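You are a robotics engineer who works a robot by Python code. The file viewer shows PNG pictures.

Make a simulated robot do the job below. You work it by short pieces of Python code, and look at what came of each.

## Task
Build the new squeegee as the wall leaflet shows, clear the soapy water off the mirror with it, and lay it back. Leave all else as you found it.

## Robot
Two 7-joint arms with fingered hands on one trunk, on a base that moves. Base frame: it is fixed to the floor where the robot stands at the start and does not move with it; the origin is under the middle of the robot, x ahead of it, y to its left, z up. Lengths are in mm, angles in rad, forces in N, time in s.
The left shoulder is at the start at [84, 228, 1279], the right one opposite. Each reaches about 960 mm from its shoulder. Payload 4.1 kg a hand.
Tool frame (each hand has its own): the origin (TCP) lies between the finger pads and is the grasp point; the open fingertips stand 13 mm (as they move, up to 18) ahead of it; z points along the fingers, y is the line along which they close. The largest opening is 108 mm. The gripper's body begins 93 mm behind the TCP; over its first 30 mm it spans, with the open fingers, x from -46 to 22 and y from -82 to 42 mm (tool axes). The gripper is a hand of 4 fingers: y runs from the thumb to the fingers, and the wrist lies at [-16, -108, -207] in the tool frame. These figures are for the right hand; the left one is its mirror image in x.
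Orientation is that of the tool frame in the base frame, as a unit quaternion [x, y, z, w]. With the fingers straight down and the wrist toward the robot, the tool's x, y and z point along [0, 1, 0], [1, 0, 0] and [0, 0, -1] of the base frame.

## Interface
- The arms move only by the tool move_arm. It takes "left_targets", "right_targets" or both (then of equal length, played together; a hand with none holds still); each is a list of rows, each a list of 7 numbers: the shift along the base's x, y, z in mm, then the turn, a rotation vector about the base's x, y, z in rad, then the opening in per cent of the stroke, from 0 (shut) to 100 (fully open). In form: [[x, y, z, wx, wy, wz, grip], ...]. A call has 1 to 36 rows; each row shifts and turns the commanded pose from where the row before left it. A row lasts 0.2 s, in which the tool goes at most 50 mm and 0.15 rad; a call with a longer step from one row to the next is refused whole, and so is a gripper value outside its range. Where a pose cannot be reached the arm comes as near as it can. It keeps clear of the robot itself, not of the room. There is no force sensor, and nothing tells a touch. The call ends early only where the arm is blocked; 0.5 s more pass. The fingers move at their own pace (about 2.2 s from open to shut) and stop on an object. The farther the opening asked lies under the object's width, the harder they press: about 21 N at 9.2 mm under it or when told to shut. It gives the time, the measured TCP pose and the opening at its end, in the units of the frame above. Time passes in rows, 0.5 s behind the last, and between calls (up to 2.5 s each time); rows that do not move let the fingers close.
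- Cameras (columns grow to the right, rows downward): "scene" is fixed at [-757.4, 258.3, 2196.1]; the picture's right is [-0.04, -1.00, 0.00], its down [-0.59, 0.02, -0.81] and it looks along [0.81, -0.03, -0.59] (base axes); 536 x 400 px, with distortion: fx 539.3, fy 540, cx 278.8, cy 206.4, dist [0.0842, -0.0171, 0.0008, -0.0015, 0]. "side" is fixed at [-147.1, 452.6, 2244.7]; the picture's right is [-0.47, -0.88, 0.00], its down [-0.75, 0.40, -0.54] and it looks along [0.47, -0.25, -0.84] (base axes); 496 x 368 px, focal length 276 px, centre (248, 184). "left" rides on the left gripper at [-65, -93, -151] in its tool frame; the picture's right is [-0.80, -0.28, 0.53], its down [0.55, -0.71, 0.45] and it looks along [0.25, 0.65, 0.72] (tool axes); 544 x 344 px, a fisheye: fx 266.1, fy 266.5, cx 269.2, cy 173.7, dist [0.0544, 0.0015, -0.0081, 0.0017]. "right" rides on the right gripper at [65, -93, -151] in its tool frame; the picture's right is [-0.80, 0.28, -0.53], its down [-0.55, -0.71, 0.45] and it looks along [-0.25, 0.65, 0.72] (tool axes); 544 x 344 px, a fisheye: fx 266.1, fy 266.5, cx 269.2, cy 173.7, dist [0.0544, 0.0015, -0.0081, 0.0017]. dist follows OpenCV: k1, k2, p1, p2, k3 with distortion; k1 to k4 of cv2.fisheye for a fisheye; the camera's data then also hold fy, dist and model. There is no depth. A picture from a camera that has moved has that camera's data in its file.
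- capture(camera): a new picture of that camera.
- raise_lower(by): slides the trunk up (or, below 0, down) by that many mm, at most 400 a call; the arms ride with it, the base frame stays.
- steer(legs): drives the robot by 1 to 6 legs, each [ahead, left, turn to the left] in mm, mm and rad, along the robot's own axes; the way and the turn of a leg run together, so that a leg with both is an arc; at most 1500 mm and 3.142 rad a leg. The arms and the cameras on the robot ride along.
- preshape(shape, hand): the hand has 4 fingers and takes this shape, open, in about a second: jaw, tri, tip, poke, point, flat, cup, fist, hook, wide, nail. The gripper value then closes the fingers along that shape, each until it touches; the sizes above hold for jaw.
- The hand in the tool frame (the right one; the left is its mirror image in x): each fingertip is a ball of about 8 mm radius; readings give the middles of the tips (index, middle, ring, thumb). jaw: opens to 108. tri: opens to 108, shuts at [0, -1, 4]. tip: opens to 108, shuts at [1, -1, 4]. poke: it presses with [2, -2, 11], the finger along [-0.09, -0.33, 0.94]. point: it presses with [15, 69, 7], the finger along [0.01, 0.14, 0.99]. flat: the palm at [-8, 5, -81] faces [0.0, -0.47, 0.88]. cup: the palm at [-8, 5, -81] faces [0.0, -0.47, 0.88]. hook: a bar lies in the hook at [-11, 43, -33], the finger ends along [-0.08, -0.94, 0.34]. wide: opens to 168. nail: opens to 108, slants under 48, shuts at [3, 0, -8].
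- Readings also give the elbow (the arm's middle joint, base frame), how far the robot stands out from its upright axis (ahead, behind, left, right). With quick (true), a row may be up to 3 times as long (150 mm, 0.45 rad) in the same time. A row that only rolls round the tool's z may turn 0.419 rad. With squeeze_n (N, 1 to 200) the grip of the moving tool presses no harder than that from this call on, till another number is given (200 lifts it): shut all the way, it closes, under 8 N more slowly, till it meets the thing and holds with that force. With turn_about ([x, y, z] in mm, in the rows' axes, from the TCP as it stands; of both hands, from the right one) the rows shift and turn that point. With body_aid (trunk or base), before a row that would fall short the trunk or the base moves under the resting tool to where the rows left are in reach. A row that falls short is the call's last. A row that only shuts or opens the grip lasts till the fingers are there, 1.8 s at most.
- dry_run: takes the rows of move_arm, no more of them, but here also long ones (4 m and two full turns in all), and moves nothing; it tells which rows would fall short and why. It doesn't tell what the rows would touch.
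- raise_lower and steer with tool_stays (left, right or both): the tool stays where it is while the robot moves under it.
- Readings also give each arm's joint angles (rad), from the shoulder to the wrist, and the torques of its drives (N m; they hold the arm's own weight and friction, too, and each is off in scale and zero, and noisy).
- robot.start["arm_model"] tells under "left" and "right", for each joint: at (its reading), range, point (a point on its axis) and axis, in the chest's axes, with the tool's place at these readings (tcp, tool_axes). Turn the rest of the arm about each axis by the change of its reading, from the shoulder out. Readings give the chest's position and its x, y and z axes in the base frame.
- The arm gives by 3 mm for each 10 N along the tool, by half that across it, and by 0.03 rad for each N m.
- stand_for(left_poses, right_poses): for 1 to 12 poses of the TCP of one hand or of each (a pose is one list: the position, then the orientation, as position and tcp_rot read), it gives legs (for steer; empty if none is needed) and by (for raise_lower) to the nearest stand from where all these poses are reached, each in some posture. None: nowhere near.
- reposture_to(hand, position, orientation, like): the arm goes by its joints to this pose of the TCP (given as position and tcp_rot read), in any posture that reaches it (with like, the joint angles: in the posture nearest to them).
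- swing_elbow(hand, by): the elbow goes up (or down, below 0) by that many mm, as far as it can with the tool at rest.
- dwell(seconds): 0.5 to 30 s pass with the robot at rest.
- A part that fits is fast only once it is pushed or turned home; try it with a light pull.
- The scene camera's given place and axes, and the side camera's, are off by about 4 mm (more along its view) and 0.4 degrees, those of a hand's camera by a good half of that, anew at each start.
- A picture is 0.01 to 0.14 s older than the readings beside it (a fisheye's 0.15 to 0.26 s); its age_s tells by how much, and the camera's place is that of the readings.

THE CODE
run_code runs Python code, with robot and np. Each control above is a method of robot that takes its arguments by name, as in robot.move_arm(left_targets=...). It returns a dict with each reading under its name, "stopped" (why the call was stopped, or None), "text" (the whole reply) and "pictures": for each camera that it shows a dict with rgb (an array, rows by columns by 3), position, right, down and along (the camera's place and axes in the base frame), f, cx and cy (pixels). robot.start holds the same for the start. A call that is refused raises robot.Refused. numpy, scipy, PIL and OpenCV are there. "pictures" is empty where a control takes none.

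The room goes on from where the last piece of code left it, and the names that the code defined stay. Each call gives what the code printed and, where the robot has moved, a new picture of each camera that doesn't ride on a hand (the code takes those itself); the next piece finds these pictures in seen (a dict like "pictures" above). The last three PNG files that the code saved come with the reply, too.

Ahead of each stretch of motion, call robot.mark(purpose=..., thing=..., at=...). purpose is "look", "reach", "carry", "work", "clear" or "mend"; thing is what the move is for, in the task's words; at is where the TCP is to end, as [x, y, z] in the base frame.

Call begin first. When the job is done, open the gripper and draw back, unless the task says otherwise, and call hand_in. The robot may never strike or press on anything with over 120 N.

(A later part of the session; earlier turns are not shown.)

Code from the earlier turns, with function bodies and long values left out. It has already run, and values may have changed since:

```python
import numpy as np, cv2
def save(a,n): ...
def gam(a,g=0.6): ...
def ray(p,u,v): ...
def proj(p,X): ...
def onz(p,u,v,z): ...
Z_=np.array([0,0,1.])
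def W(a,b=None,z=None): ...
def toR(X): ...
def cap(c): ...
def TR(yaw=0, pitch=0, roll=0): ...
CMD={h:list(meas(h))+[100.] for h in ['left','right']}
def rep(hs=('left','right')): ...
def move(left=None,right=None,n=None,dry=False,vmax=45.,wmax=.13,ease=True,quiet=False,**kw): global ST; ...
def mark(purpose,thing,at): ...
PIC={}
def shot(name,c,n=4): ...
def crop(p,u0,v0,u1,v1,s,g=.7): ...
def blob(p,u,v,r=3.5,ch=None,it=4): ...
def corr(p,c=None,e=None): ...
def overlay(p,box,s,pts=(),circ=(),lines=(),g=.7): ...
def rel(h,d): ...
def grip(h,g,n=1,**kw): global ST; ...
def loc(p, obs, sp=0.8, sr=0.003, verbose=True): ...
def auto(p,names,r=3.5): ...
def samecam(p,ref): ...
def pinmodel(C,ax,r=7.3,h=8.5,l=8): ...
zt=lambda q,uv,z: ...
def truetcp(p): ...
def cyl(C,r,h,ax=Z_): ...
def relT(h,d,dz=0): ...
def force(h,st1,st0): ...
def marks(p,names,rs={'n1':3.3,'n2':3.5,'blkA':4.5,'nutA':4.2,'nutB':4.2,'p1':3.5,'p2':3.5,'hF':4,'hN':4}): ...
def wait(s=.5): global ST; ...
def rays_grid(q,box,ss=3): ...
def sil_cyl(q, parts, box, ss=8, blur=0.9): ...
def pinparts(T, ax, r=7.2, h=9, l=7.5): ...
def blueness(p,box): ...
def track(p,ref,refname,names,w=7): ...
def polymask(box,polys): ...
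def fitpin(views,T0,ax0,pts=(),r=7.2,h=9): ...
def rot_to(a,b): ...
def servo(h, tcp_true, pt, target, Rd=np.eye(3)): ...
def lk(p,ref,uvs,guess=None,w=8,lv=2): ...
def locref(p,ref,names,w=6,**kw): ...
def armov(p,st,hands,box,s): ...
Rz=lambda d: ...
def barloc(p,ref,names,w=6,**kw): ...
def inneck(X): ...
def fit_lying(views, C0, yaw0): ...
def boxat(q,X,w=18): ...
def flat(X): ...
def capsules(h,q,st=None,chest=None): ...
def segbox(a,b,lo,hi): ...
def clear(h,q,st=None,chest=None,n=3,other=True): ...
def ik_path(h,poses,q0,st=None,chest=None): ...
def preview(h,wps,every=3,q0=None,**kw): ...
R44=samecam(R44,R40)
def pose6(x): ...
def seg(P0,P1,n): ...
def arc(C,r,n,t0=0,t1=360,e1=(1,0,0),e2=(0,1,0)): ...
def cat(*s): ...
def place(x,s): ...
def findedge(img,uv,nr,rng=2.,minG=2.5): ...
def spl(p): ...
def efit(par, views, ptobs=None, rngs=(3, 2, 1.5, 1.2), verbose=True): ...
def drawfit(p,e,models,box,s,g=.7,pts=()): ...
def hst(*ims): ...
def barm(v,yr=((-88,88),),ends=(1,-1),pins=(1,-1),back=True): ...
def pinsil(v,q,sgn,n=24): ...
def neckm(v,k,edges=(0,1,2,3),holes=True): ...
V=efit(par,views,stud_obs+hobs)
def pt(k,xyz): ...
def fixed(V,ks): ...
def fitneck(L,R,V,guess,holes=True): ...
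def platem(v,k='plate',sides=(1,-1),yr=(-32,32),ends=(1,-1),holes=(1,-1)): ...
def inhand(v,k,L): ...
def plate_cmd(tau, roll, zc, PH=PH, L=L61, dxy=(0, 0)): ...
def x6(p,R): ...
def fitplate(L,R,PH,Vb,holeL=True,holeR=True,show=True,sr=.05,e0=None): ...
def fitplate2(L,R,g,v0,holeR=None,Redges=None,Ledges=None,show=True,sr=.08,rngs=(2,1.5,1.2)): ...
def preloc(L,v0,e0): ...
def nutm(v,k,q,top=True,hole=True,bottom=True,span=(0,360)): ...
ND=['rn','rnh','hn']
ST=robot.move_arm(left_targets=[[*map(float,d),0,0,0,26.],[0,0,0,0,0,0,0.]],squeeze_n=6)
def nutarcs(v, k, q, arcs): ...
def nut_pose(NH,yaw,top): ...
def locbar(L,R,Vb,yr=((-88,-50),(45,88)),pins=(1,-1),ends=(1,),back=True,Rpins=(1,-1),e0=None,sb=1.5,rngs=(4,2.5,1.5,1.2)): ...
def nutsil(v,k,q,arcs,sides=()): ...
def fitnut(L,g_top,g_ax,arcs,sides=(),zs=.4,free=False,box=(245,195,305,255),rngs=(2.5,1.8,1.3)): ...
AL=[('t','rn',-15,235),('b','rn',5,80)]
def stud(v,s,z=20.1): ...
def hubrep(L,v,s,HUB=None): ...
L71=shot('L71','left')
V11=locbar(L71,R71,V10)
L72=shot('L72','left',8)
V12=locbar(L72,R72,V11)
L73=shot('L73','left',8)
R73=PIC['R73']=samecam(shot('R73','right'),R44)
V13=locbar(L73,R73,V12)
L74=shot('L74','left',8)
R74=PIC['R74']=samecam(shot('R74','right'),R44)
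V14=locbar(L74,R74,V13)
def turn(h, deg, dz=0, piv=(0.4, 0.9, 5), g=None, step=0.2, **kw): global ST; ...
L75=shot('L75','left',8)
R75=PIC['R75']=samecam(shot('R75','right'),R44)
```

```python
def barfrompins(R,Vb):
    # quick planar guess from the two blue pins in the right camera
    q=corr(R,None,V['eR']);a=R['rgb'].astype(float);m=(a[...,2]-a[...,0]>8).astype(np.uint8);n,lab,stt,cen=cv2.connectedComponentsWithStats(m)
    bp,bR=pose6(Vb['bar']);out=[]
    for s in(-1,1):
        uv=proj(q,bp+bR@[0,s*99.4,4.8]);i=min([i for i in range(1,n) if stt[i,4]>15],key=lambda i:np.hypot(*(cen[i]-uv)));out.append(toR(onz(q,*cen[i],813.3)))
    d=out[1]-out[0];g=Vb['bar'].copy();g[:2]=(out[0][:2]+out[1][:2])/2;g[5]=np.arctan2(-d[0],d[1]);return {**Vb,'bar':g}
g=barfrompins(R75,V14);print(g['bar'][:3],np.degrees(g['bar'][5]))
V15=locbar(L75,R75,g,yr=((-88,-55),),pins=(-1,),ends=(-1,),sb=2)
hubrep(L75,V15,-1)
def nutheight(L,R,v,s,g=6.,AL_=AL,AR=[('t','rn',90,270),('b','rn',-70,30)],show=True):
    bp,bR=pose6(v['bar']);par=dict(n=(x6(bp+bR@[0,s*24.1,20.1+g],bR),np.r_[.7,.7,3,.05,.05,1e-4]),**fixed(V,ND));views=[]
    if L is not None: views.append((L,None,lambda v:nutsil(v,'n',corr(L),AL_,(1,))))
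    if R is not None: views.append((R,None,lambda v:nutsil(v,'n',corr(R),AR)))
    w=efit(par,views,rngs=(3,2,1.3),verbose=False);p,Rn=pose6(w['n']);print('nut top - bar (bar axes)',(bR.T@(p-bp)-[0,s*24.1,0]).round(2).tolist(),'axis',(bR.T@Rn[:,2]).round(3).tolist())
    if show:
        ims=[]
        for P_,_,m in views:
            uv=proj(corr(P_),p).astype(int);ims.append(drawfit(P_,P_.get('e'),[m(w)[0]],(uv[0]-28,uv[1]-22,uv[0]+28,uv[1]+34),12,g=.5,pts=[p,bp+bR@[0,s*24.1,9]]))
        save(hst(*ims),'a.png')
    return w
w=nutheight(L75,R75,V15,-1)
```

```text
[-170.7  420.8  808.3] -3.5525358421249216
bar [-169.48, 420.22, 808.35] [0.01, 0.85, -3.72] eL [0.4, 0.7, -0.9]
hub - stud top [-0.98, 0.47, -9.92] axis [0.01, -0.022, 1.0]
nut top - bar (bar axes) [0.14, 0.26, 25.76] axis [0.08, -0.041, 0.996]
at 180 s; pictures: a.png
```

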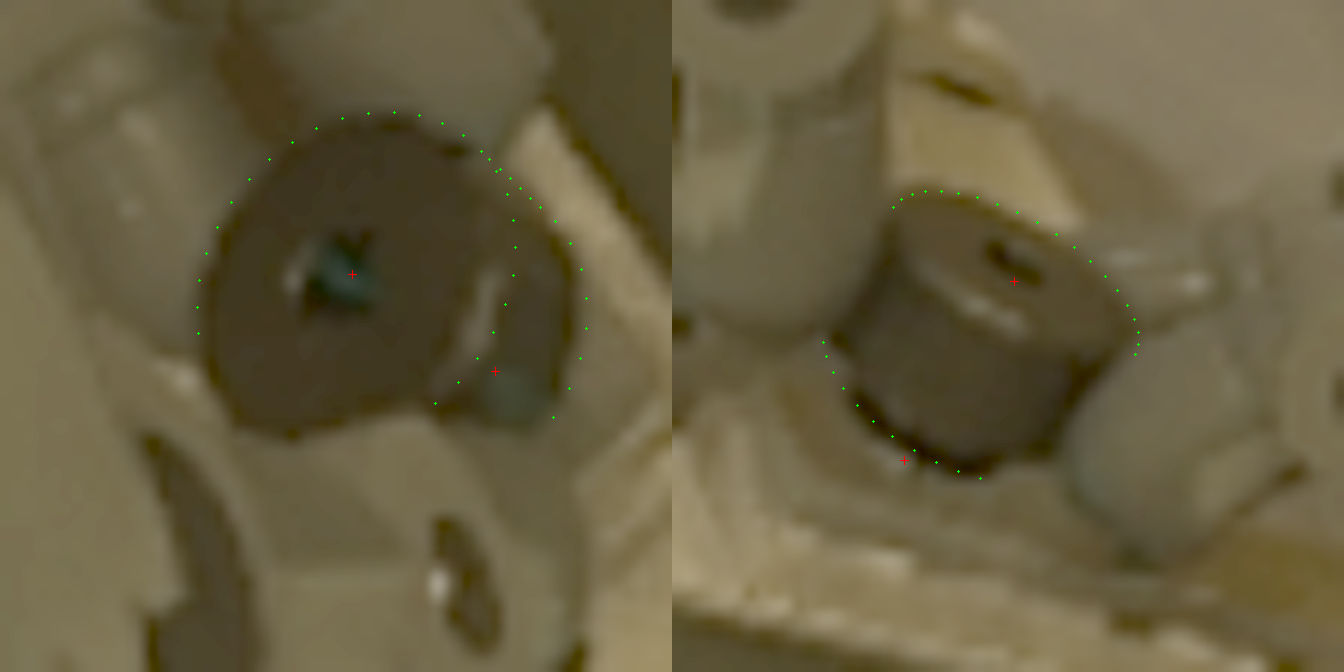

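```python
turn('left',-68,dz=-.6,step=.16)
wait(.5)
L76=shot('L76','left',8);R76=PIC['R76']=samecam(shot('R76','right',8),R44)
g=barfrompins(R76,V15);print(g['bar'][:3],np.degrees(g['bar'][5]))
V16=locbar(L76,R76,g,yr=((-88,-55),),pins=(-1,),ends=(-1,),sb=2)
hubrep(L76,V16,-1)
w=nutheight(L76,R76,V16,-1,g=5)
save(hst(crop(L76,220,130,380,310,4.5,.6),crop(R76,135,85,225,165,8,.5)),'b.png')
```

```text
left pos [-174.1  396.8  830.1] err [-1.  -0.1  0.8] rot err mrad [2.6 1.3 0.3] gap 16.8 elbow [-543.3  323.5 1252.4] q [1.58, 0.372, -2.159, 1.59, 0.288, -0.031, 1.328]
   tips [[-10.0, 14.3, 2.8], [8.8, 12.1, 4.3], [27.2, -4.2, -69.7], [-0.3, -15.7, 2.1]] tq [22.4, 5.95, 5.94, -2.36, 0.1, 0.13, 0.05]
[-172.6  420.   808.4] -5.491418524004739
bar [-171.53, 420.01, 808.3] [0.02, 0.88, -5.42] eL [0.3, -0.8, -1.2]
hub - stud top [0.15, 0.77, -12.51] axis [-0.009, -0.017, 1.0]
nut top - bar (bar axes) [0.42, -0.66, 25.91] axis [0.075, 0.014, 0.997]
at 183 s; pictures: scene, side, a.png, b.png
```

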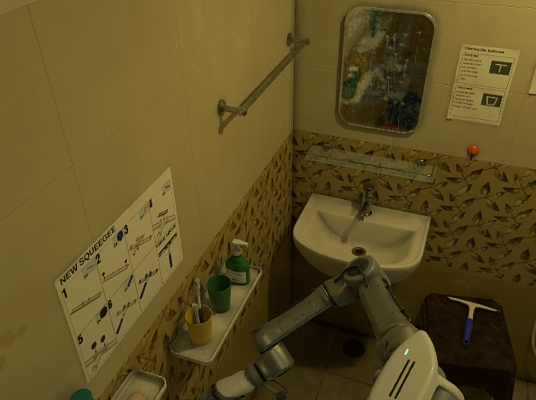

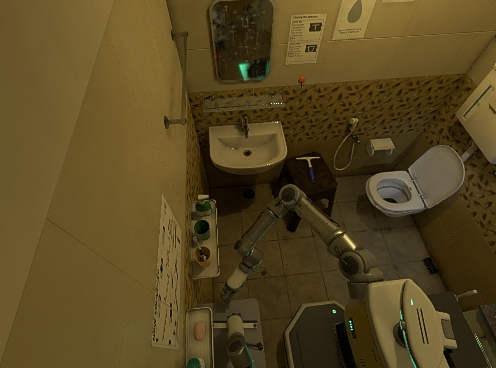

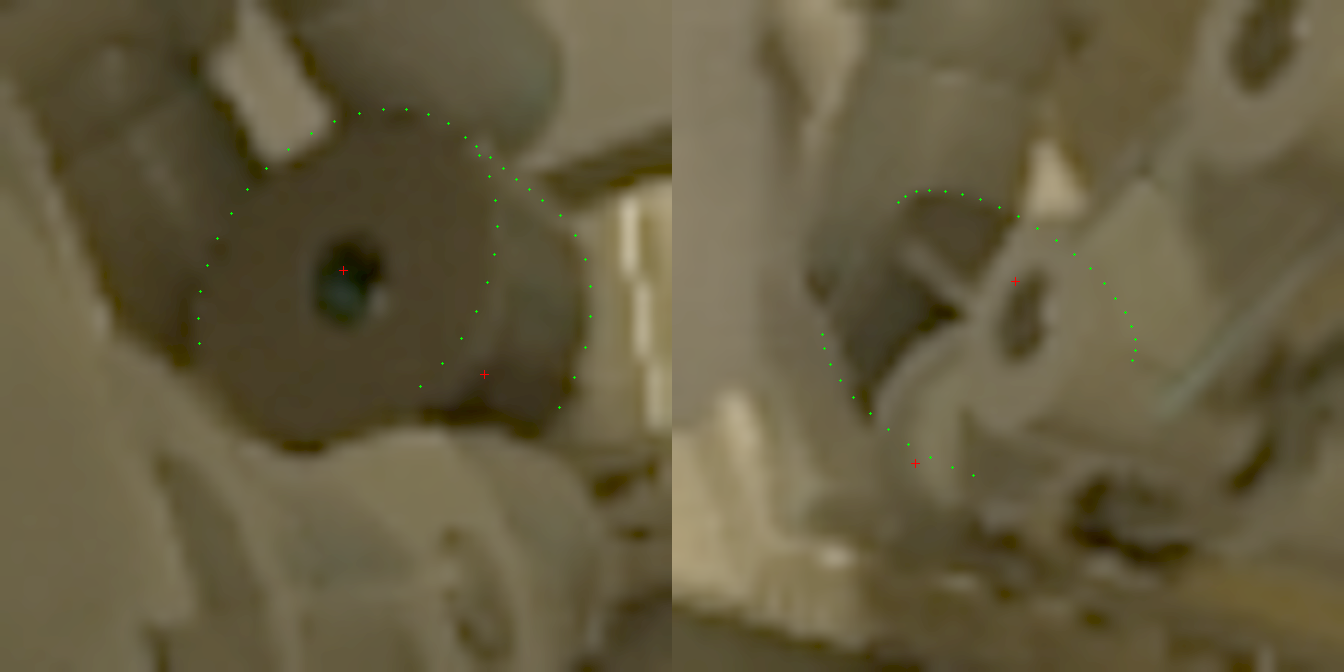

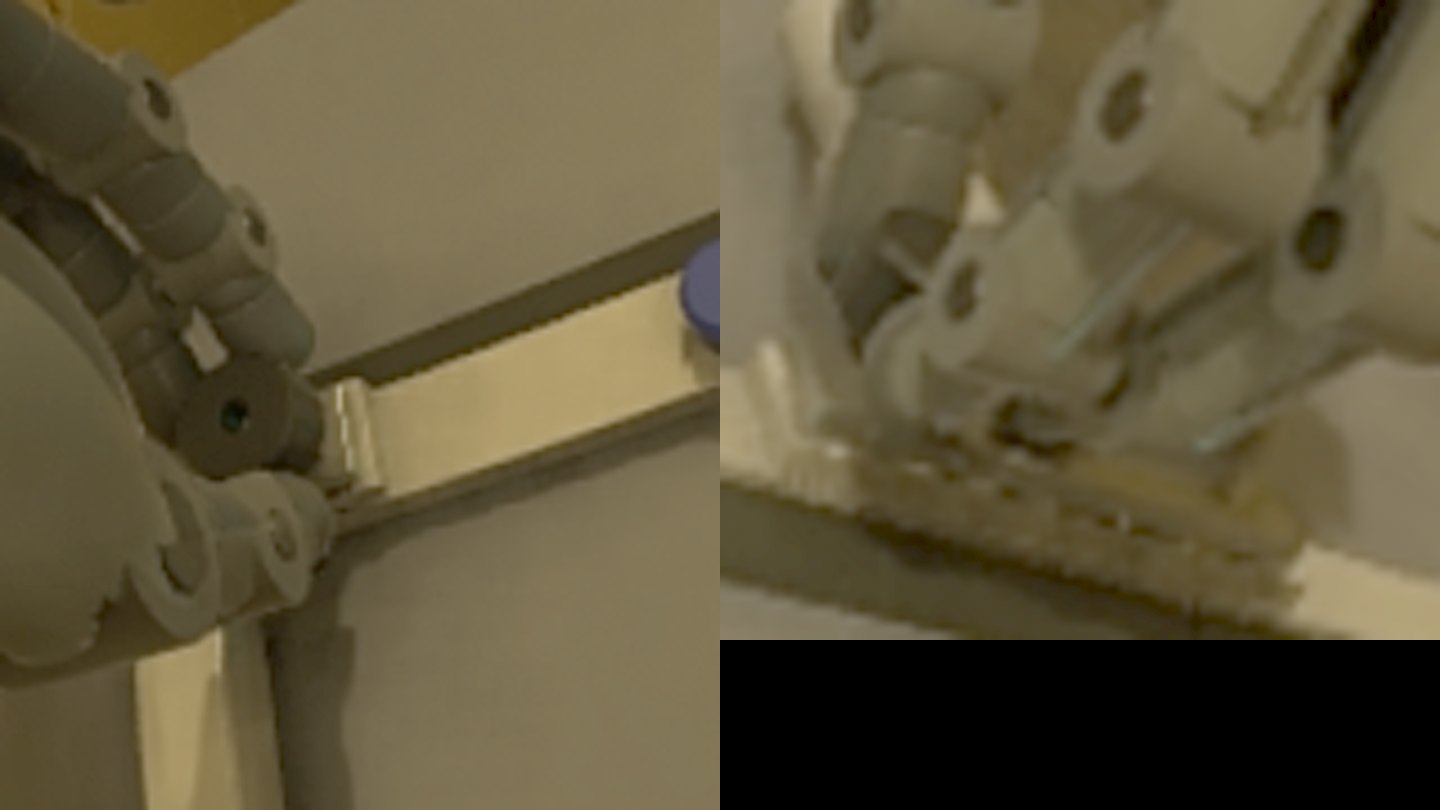

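```python
grip('left',26)
tp,Rt=truetcp(L76);sN=stud(V16,-1)
off=CMD['left'][0]-W(0,0,0)
p=sN+[0,0,5.1]-TR(-10)@np.array([.3,.7,0]);print(toR(p),toR(CMD['left'][0]))
move(left=[(rel('left',[0,0,4]),Rz(12)@CMD['left'][1]),(p,TR(-10))],wmax=.145)
wait(.5)
L77=shot('L77','left',8);R77=PIC['R77']=samecam(shot('R77','right',8),R44)
g=barfrompins(R77,V16)
V17=locbar(L77,R77,g,yr=((-88,-55),),pins=(-1,),ends=(-1,),sb=2)
hubrep(L77,V17,-1)
w=nutheight(L77,R77,V17,-1,g=5,AL_=[('t','rn',-15,280),('b','rn',-30,80)],AR=[('t','rn',90,270),('b','rn',-70,70)])
save(hst(crop(R75,140,100,195,150,13,.5),crop(R77,140,100,195,150,13,.5)),'b.png')
```

```text
left pos [-173.9  395.5  829.8] err [-0.8 -1.4  0.5] rot err mrad [2.5 1.3 4.7] gap 29.8 elbow [-542.9  324.6 1249.9] q [1.578, 0.372, -2.159, 1.588, 0.288, -0.033, 1.33]
   tips [[-8.6, 21.4, 4.4], [8.9, 22.1, 3.7], [26.8, -6.7, -62.3], [1.4, -22.3, 2.6]] tq [23.15, 5.9, 7.36, -1.77, 0.02, 0.34, 0.08]
[-173.3  395.3  833.5] [-173.2  396.9  829.3]
rows 11 clock 187.1
left pos [-173.5  392.9  832.6] err [-0.2 -2.3 -0.9] rot err mrad [-1.6 -4.2  4.2] gap 31.1 elbow [-513.   316.1 1200.5] q [1.471, 0.267, -1.922, 1.824, 0.579, -1.216, 2.094]
   tips [[-9.5, 21.8, 3.8], [8.9, 22.1, 3.7], [26.8, -7.0, -60.2], [1.4, -22.3, 2.6]] tq [20.85, 4.16, 8.41, -0.04, -1.03, -0.28, 0.08]
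bar [-171.52, 419.84, 808.28] [0.04, 0.7, -5.42] eL [0.5, 0.0, 0.7]
hub - stud top [0.15, -0.9, -8.72] axis [0.013, 0.017, 1.0]
nut top - bar (bar axes) [-0.37, -0.4, 26.07] axis [0.019, 0.006, 1.0]
at 188 s; pictures: scene, side, a.png, b.png
```

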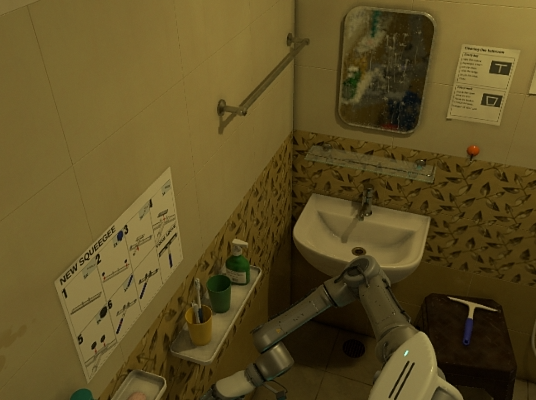

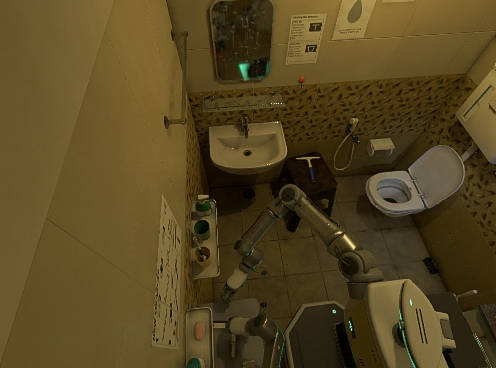

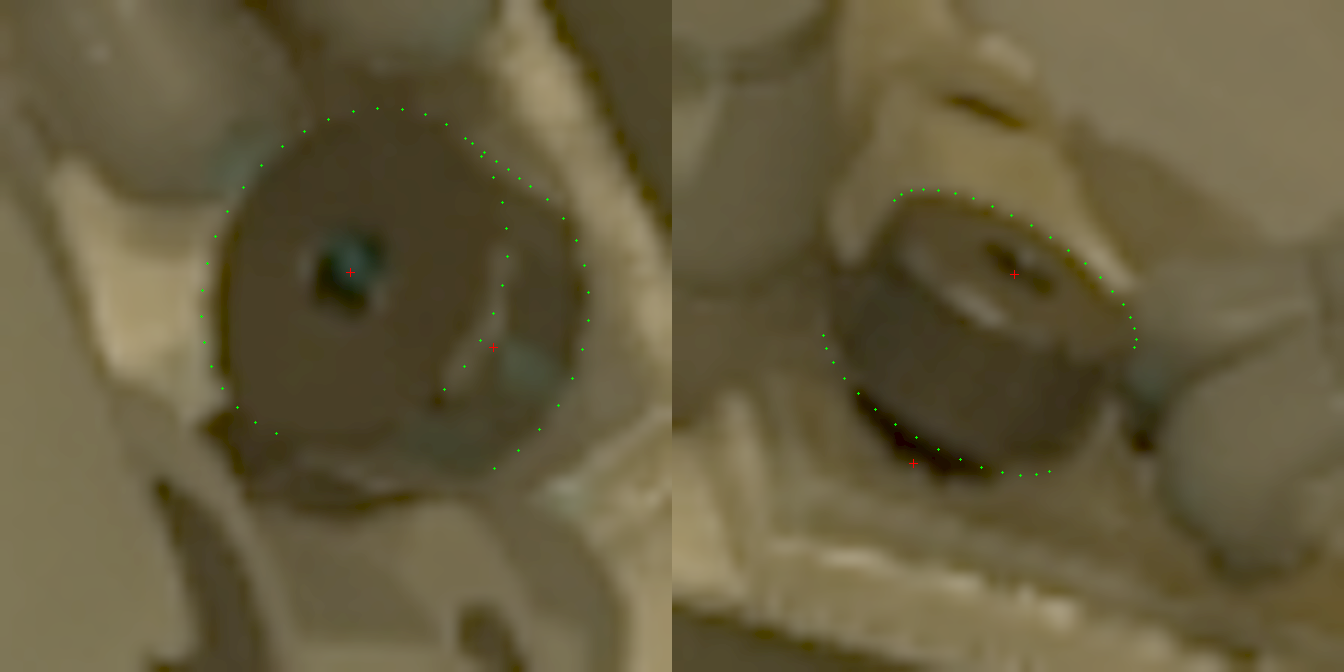

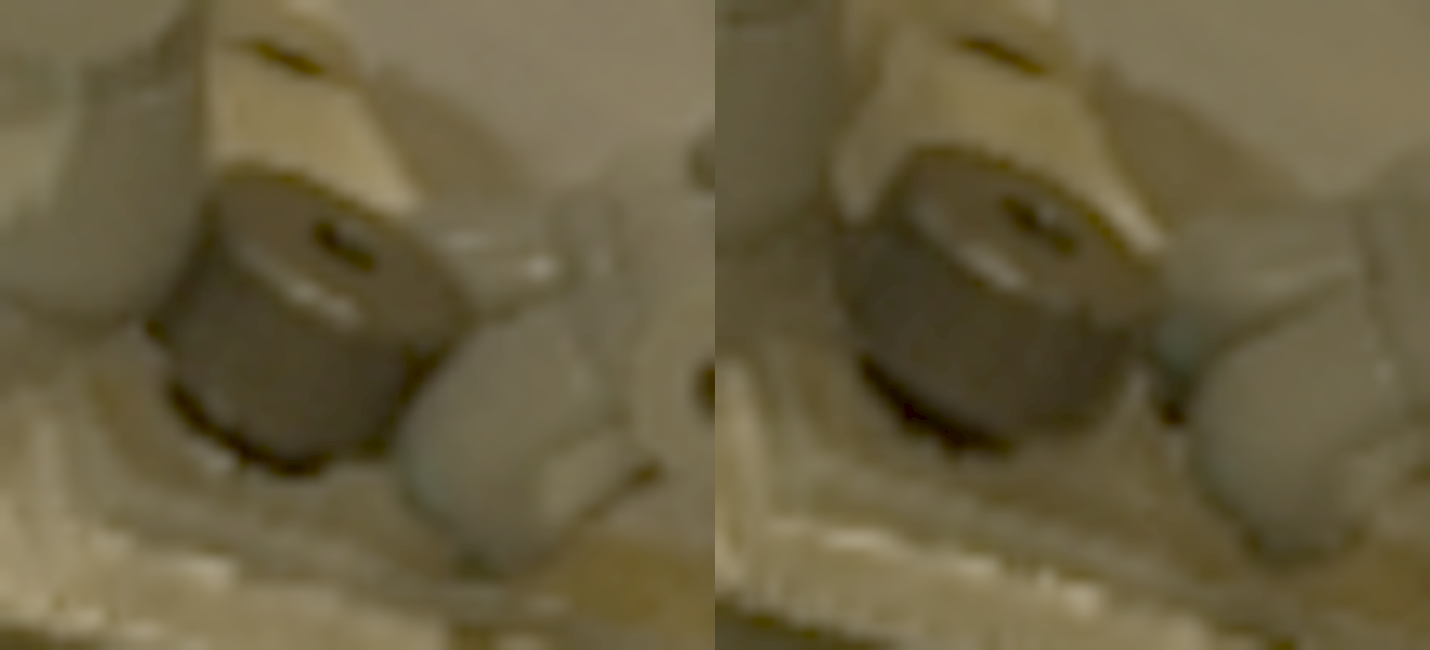

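```python
sN=stud(V17,-1)
p=sN+[0,0,5.6]-TR(45)@np.array([.3,.7,0])+W(.3,.5,0)
move(left=[(p,TR(45))],wmax=.145,quiet=True)
grip('left',0,squeeze_n=10)
wait(.5)
L78=shot('L78','left',6);R78=PIC['R78']=samecam(shot('R78','right',6),R44)
V18=locbar(L78,R78,barfrompins(R78,V17));hubrep(L78,V18,-1)
move(left=[(rel('left',[0,0,3.5]),)],n=2)
wait(.5)
L79=shot('L79','left',6);R79=PIC['R79']=samecam(shot('R79','right',6),R44)
print('F',force('left',L79['st'],L78['st']))
save(np.vstack([crop(R78,45,95,260,190,6),crop(R79,45,95,260,190,6)]),'a.png')
```

```text
left pos [-174.9  394.4  835.6] err [-2.3 -1.6  1.6] rot err mrad [ 0.  0. -2.] gap 16.0 elbow [-435.9  293.3 1150.8] q [1.386, 0.038, -1.696, 1.55, 0.995, -1.766, 2.646]
   tips [[-9.0, 12.0, 4.8], [9.2, 15.2, 4.1], [26.8, -7.0, -60.2], [1.6, -21.2, 3.2]] tq [20.08, 2.52, 8.03, 0.73, -0.98, -0.51, 0.08]
bar [-171.11, 419.16, 808.3] [0.02, 0.52, -5.15] eL [0.2, -0.6, 0.9]
hub - stud top [0.79, 1.2, -6.3] axis [-0.007, 0.015, 1.0]
rows 2 clock 192.4
left pos [-172.4  394.1  836.7] err [ 0.1 -1.9 -0.8] rot err mrad [ 0.  0. -4.] gap 14.4 elbow [-439.1  292.1 1154.4] q [1.389, 0.042, -1.691, 1.557, 0.997, -1.772, 2.646]
   tips [[-9.1, 12.3, 3.8], [8.2, 13.5, 4.5], [26.2, -5.4, -70.6], [0.9, -18.1, 3.2]] tq [20.61, 3.23, 8.31, 0.15, -1.14, -0.7, 0.07]
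F [ 0.3  0.6 -1.2]
at 193 s; pictures: scene, side, a.png
```

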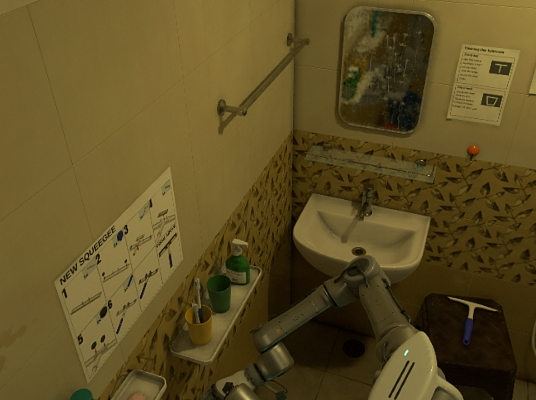

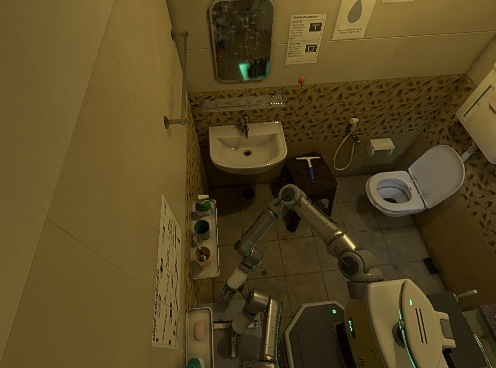

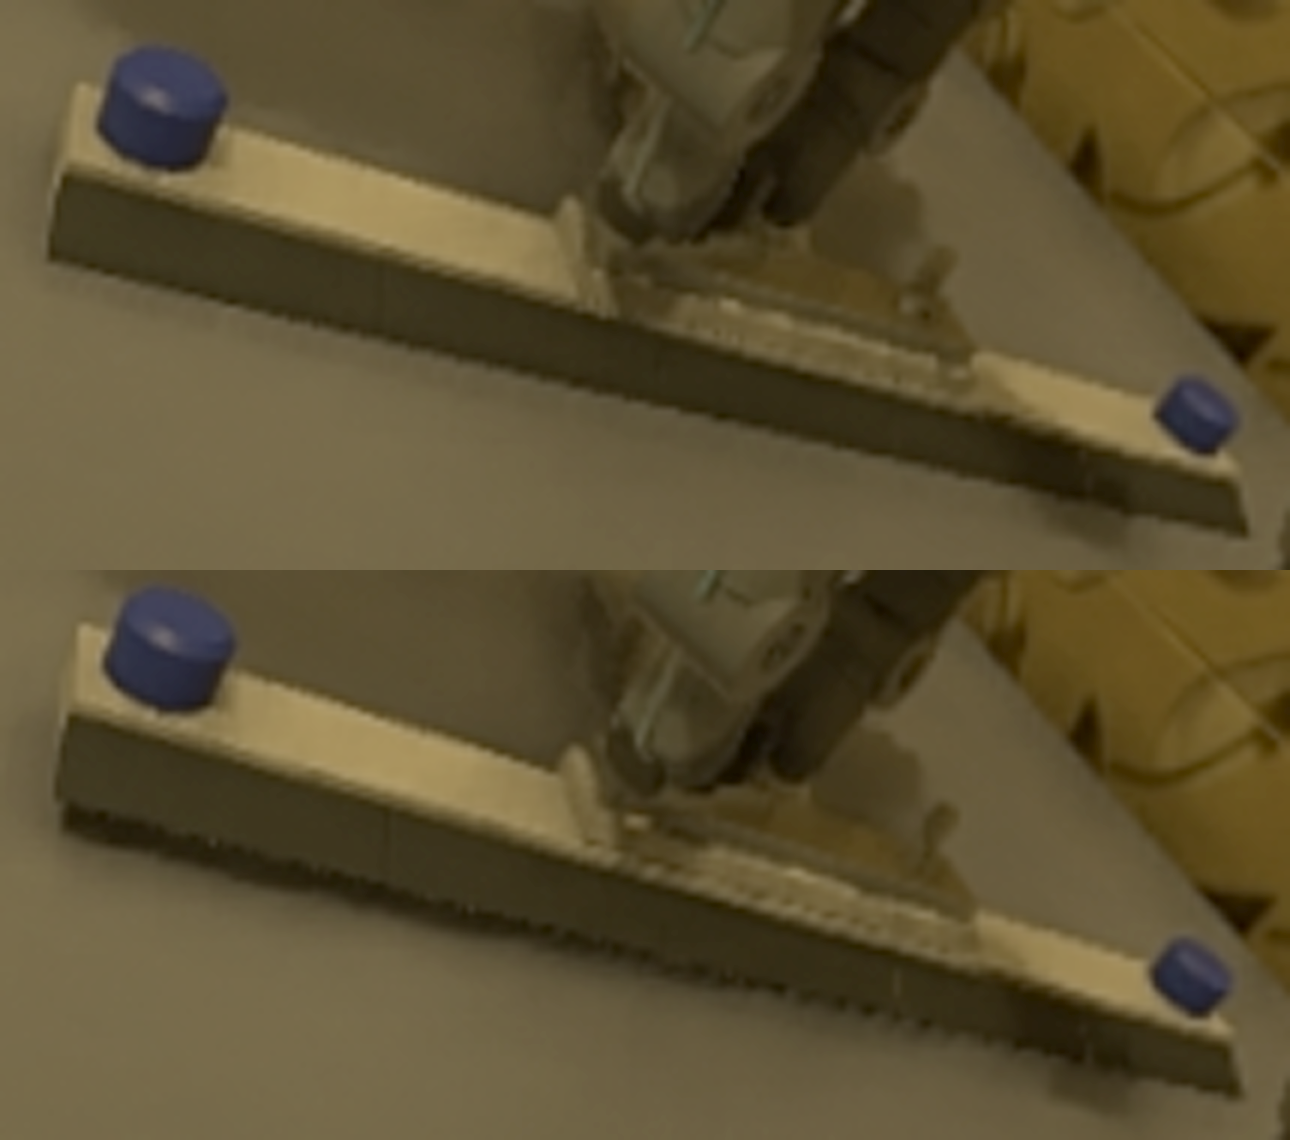

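```python
move(left=[(rel('left',[0,0,-6.2]),)],n=2,quiet=True)
VB=V18
def baryaw(tag=''):
    global VB
    R=samecam({**cap('right'),'hand':'right'},R44);VB=barfrompins(R,VB);print(tag,'bar',VB['bar'][:2].round(1).tolist(),round(float(np.degrees(VB['bar'][5])),1));return np.degrees(VB['bar'][5])
y0=baryaw()
for k in range(2):
    turn('left',-64,dz=.7,piv=(0,-.5,5),step=.16)
    y=baryaw(k)
    if y<y0-8: break
    y0=y
print(ST['left_fingertips'])
```

```text
bar [-172.9, 419.4] -4.2
left pos [-172.7  395.7  832.1] err [-0.7 -0.4  0.1] rot err mrad [ 6.1 -1.8  1.3] gap 15.0 elbow [-524.   315.5 1204.8] q [1.471, 0.291, -1.953, 1.815, 0.506, -1.096, 1.997]
   tips [[-9.8, 12.1, 4.1], [9.5, 13.7, 3.7], [26.2, -5.4, -70.6], [-0.4, -17.3, 3.3]] tq [19.48, 4.1, 7.76, 0.99, -0.82, 0.23, 0.11]
0 bar [-171.8, 421.6] -6.4
left pos [-173.2  396.4  833.1] err [-1.5  0.7  0.4] rot err mrad [1.  1.7 5. ] gap 14.3 elbow [-532.5  321.2 1265.3] q [1.63, 0.354, -2.189, 1.609, 0.374, -0.033, 1.3]
   tips [[-9.8, 12.1, 4.1], [8.9, 13.0, 4.8], [26.2, -5.4, -70.6], [-0.4, -17.3, 3.3]] tq [22.68, 6.7, 6.42, -1.72, -0.04, 0.42, 0.05]
1 bar [-169.8, 420.9] -9.2
[[-9.8, 12.1, 4.1], [8.9, 13.0, 4.8], [26.2, -5.4, -70.6], [-0.4, -17.3, 3.3]]
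at 198 s; pictures: scene, side
```

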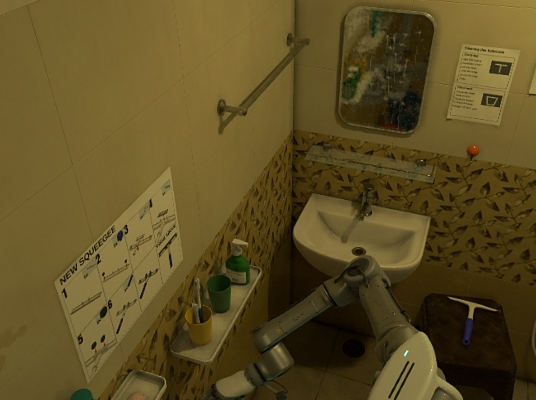

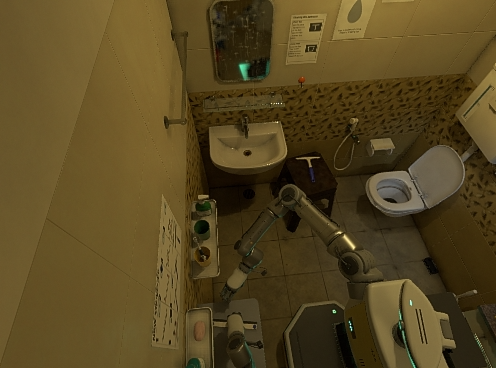

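```python
grip('left',26)
R80=PIC['R80']=samecam(shot('R80','right',4),R44);L80=shot('L80','left',4)
V19=locbar(L80,R80,barfrompins(R80,VB),yr=((-88,-55),),pins=(-1,),ends=(-1,),sb=2);sN=stud(V19,-1);print(toR(sN))
p=sN+[0,0,5.3]-TR(-10)@np.array([.3,.0,0])+W(0,.5,0)
move(left=[(p,TR(-10))],wmax=.148)
wait(.5)
L81=shot('L81','left',8);R81=PIC['R81']=samecam(shot('R81','right',8),R44)
V20=locbar(L81,R81,V19,yr=((-88,-55),),pins=(-1,),ends=(-1,),sb=2)
hubrep(L81,V20,-1)
ALf=[('t','rn',-15,280),('b','rn',-30,80)];ARf=[('t','rn',90,270),('b','rn',-70,70)]
w=nutheight(L81,R81,V20,-1,g=5,AL_=ALf,AR=ARf)
save(hst(crop(R77,140,100,195,150,13,.5),crop(R81,140,100,195,150,13,.5)),'b.png')
```

```text
left pos [-173.   396.7  832.8] err [-1.3  0.9  0.1] rot err mrad [1.  1.7 5. ] gap 26.0 elbow [-528.7  320.9 1264.8] q [1.63, 0.353, -2.19, 1.607, 0.375, -0.031, 1.3]
   tips [[-9.5, 21.4, 5.2], [9.8, 22.3, 3.9], [27.7, -8.0, -60.5], [0.6, -23.8, 4.4]] tq [22.81, 6.36, 7.17, -2.17, -0.01, 0.39, 0.07]
bar [-170.11, 421.09, 808.19] [0.05, 0.74, -9.28] eL [1.2, -0.4, -0.5]
[-173.7  397.3  828.3]
rows 11 clock 202.5
left pos [-175.5  396.3  834.6] err [-2.  -1.4  1. ] rot err mrad [-0.2  2.   6.1] gap 26.0 elbow [-510.5  317.6 1200.9] q [1.463, 0.267, -1.913, 1.815, 0.581, -1.223, 2.08]
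   tips [[-9.5, 21.4, 5.2], [9.8, 22.3, 3.9], [27.7, -8.0, -60.5], [1.4, -22.2, 2.5]] tq [20.23, 5.18, 8.09, 0.56, -1.08, -0.17, 0.1]
bar [-169.98, 421.04, 808.16] [0.05, 0.52, -9.29] eL [0.6, 0.2, 0.2]
hub - stud top [-0.21, 0.5, -7.64] axis [0.013, 0.017, 1.0]
nut top - bar (bar axes) [-0.15, -0.2, 26.35] axis [-0.017, 0.015, 1.0]
at 203 s; pictures: scene, side, a.png, b.png
```

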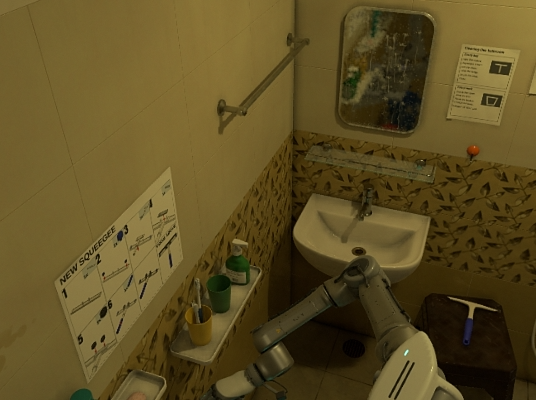

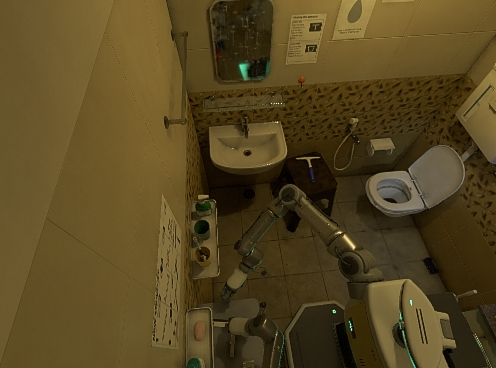

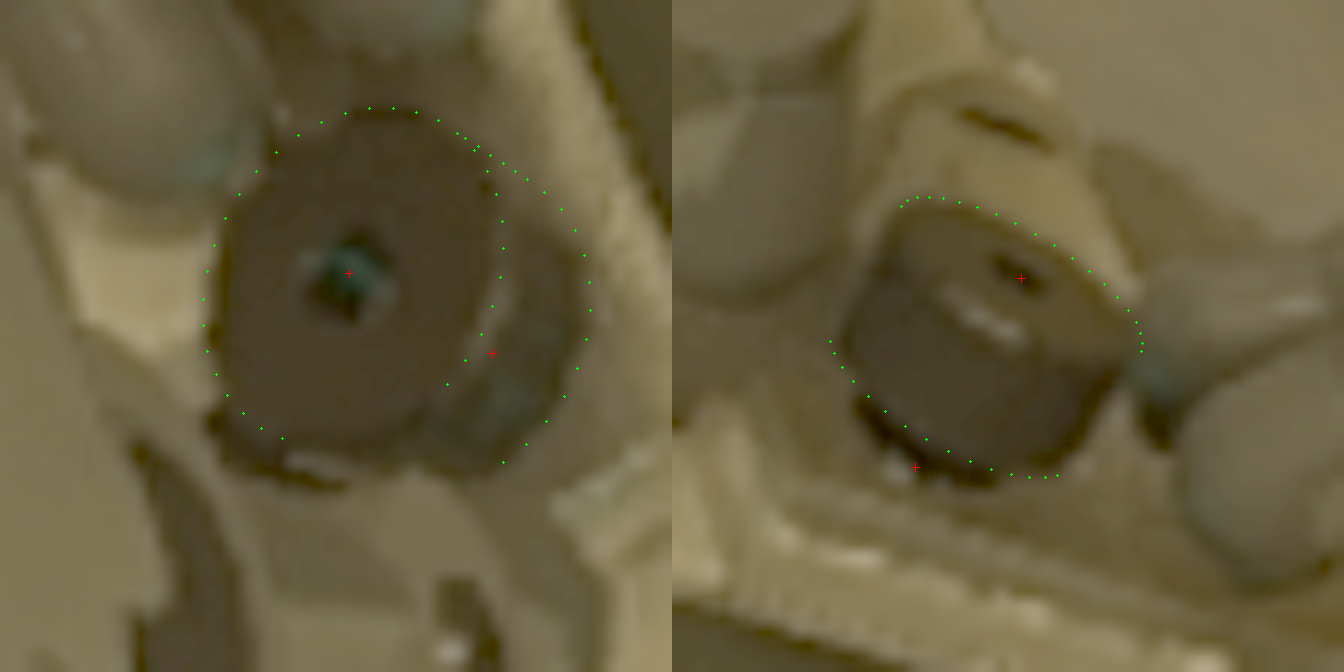

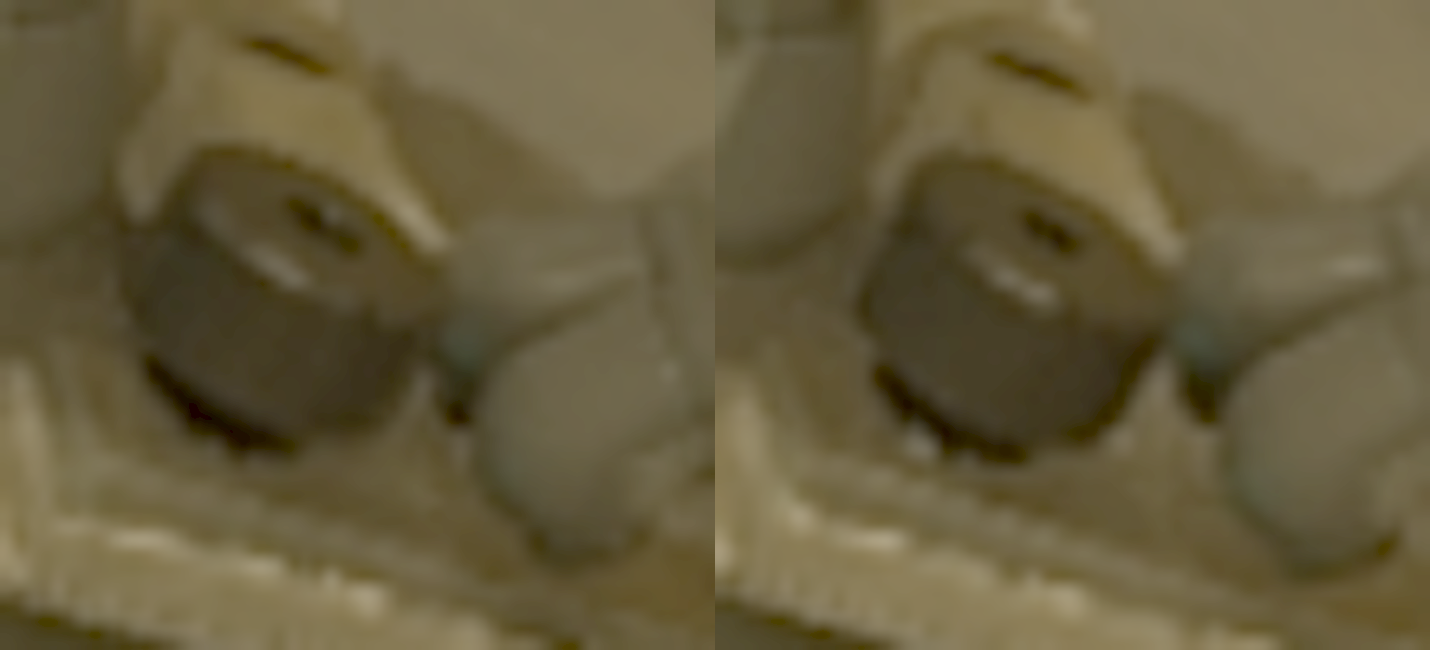

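```python
def onaxis(P_,uv,v,s):
    bp,bR=pose6(v['bar']);o,d=ray(corr(P_),*uv);a0=bp+bR@[0,s*24.1,0];ax=bR[:,2]
    t=np.linalg.lstsq(np.stack([ax,-d],1),o-a0,rcond=None)[0];return round(float(t[0]),2),round(float(np.linalg.norm(a0+t[0]*ax-o-t[1]*d)),2)
def axfit(P_,v,s,arcs,g=26):
    bp,bR=pose6(v['bar']);par=dict(h=(float(g),3.),**fixed(V,ND))
    m=lambda w:nutsil({**w,'n':x6(bp+bR@[0,s*24.1,w['h']],bR)},'n',corr(P_),arcs)
    return round(float(efit(par,[(P_,None,m)],rngs=(3,2,1.3),verbose=False)['h']),2)
for nm,L,v,g in(('71',L71,V11,35.6),('72',L72,V12,31.7),('73',L73,V13,28),('74',L74,V14,26.5),('75',L75,V15,26),('76',L76,V16,26),('77',L77,V17,26),('78',L78,V18,26),('80',L80,V19,26),('81',L81,V20,26)):
    uv=blob(L,*proj(corr(L),stud(v,-1,g)),r=4.5,ch=lambda a:a[...,0])
    print(nm,'hole',onaxis(L,uv,v,-1),'edges',axfit(L,v,-1,[('t','rn',80,235),('b','rn',5,60)],g))
for nm,R,v in(('75',R75,V15),('77',R77,V17),('81',R81,V20)):
    uv=blob(R,*proj(corr(R),stud(v,-1,26.5)),r=3,ch=lambda a:a[...,0]);print('R',nm,onaxis(R,uv,v,-1),axfit(R,v,-1,[('t','rn',120,240)]),axfit(R,v,-1,[('b','rn',20,70)]))
R81b=samecam(shot('R81b','right',32),R44);R81b['e']=R81['e'];bp,bR=pose6(V20['bar'])
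save(hst(crop(R81b,145,112,185,147,18,.45),overlay(R81b,(145,112,185,147),18,circ=[(stud(V20,-1,9.2),3.2,Z_),(stud(V20,-1,11.3),5,Z_),(stud(V20,-1,15.9),10.2,Z_),(stud(V20,-1,26.3),10.2,Z_)],g=.45)),'a.png')
```

```text
71 hole (35.81, 0.83) edges 35.09
72 hole (32.07, 0.39) edges 31.78
73 hole (27.96, 0.37) edges 27.65
74 hole (27.16, 0.13) edges 27.32
75 hole (26.58, 0.4) edges 26.59
76 hole (25.03, 0.47) edges 24.88
77 hole (26.09, 0.46) edges 25.66
78 hole (27.74, 0.75) edges 26.67
80 hole (25.18, 0.18) edges 24.89
81 hole (26.16, 0.35) edges 26.11
R 75 (26.7, 0.56) 26.63 26.82
R 77 (26.53, 0.54) 26.36 27.13
R 81 (26.4, 0.63) 26.17 26.73
at 203 s; pictures: a.png
```

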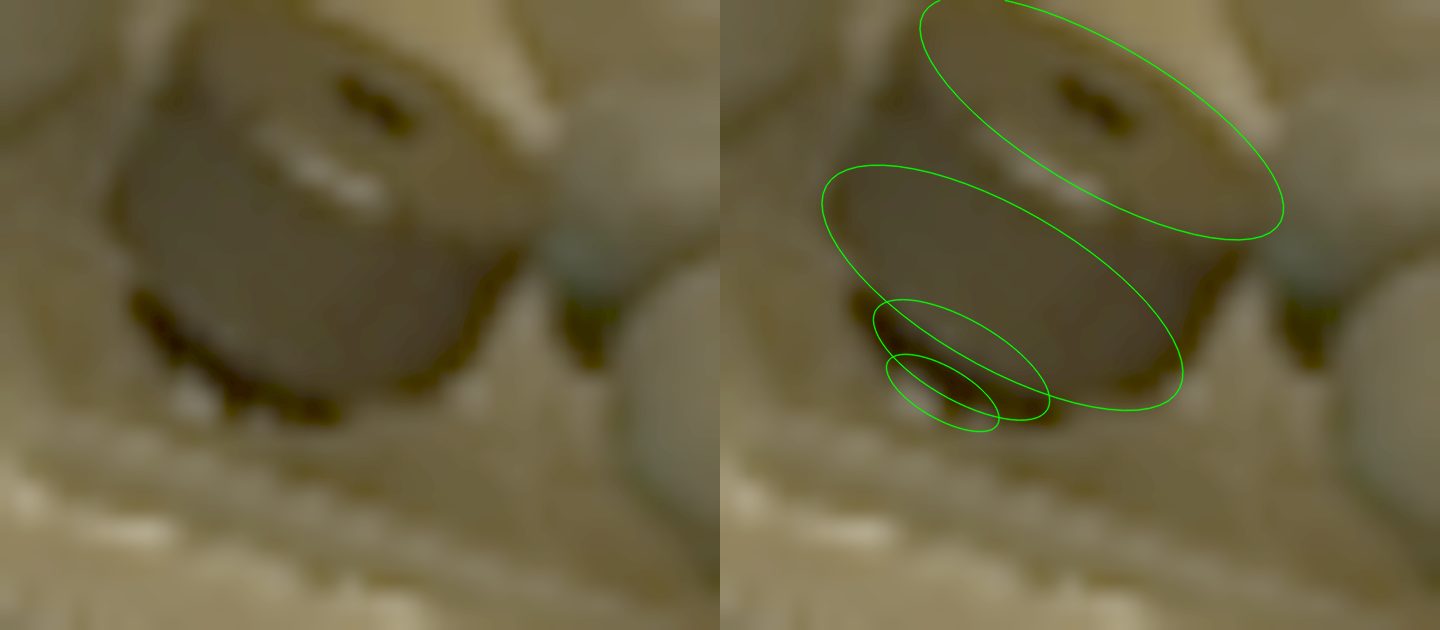

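```python
mark('work','press the first black nut home on its stud',rel('left',[0,0,10]))
tp,Rt=truetcp(L81);top=stud(V20,-1,26.3)
d=top-(tp+Rt@[.3,1.3,0]);d[2]=0;print(toR(d))
move(left=[(rel('left',[0,0,14.5])+d,)],n=2,quiet=True)
grip('left',0,squeeze_n=15)
wait(.5)
L82=shot('L82','left',4);R82=PIC['R82']=samecam(shot('R82','right',4),R44)
move(left=[(rel('left',[0,0,-10]),)],n=4)
wait(.5)
L83=shot('L83','left',4);R83=PIC['R83']=samecam(shot('R83','right',8),R44)
print('F',force('left',L83['st'],L82['st']),ST['left_fingertips'])
save(hst(crop(R82,138,90,198,150,12,.5),crop(R83,138,90,198,150,12,.5)),'a.png')
save(hst(crop(L82,235,185,325,275,7,.5),crop(L83,235,185,325,275,7,.5)),'b.png')
```

```text
[-0.1 -1.3  0. ]
left pos [-174.5  395.5  848.3] err [-0.9 -1.   0.2] rot err mrad [ 0.2 -2.  -0.2] gap 0.0 elbow [-515.4  317.9 1209.7] q [1.497, 0.283, -1.904, 1.852, 0.604, -1.229, 2.086]
   tips [[-10.1, 3.7, 4.8], [8.4, 3.4, 3.1], [26.3, -7.9, -62.7], [-1.8, -4.7, 2.2]] tq [21.1, 4.8, 8.3, -0.03, -1.06, -0.25, 0.1]
rows 4 clock 208.0
left pos [-174.4  396.3  845.6] err [-0.9 -0.1  7.5] rot err mrad [-1.3 -6.2 -0.2] gap 0.0 elbow [-515.4  318.6 1207.8] q [1.487, 0.279, -1.904, 1.838, 0.595, -1.218, 2.08]
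   tips [[-10.9, 5.4, 4.9], [10.1, -0.2, 1.3], [26.7, -5.0, -70.1], [-1.8, -1.5, 1.3]] tq [14.93, 4.22, 2.69, -1.55, 0.7, 0.29, -0.08]
F [-0.8 -3.2 16.2] [[-10.4, 5.4, 4.4], [10.5, 0.1, 1.7], [26.7, -5.0, -70.1], [-1.8, -1.5, 1.3]]
at 209 s; pictures: scene, side, a.png, b.png
```

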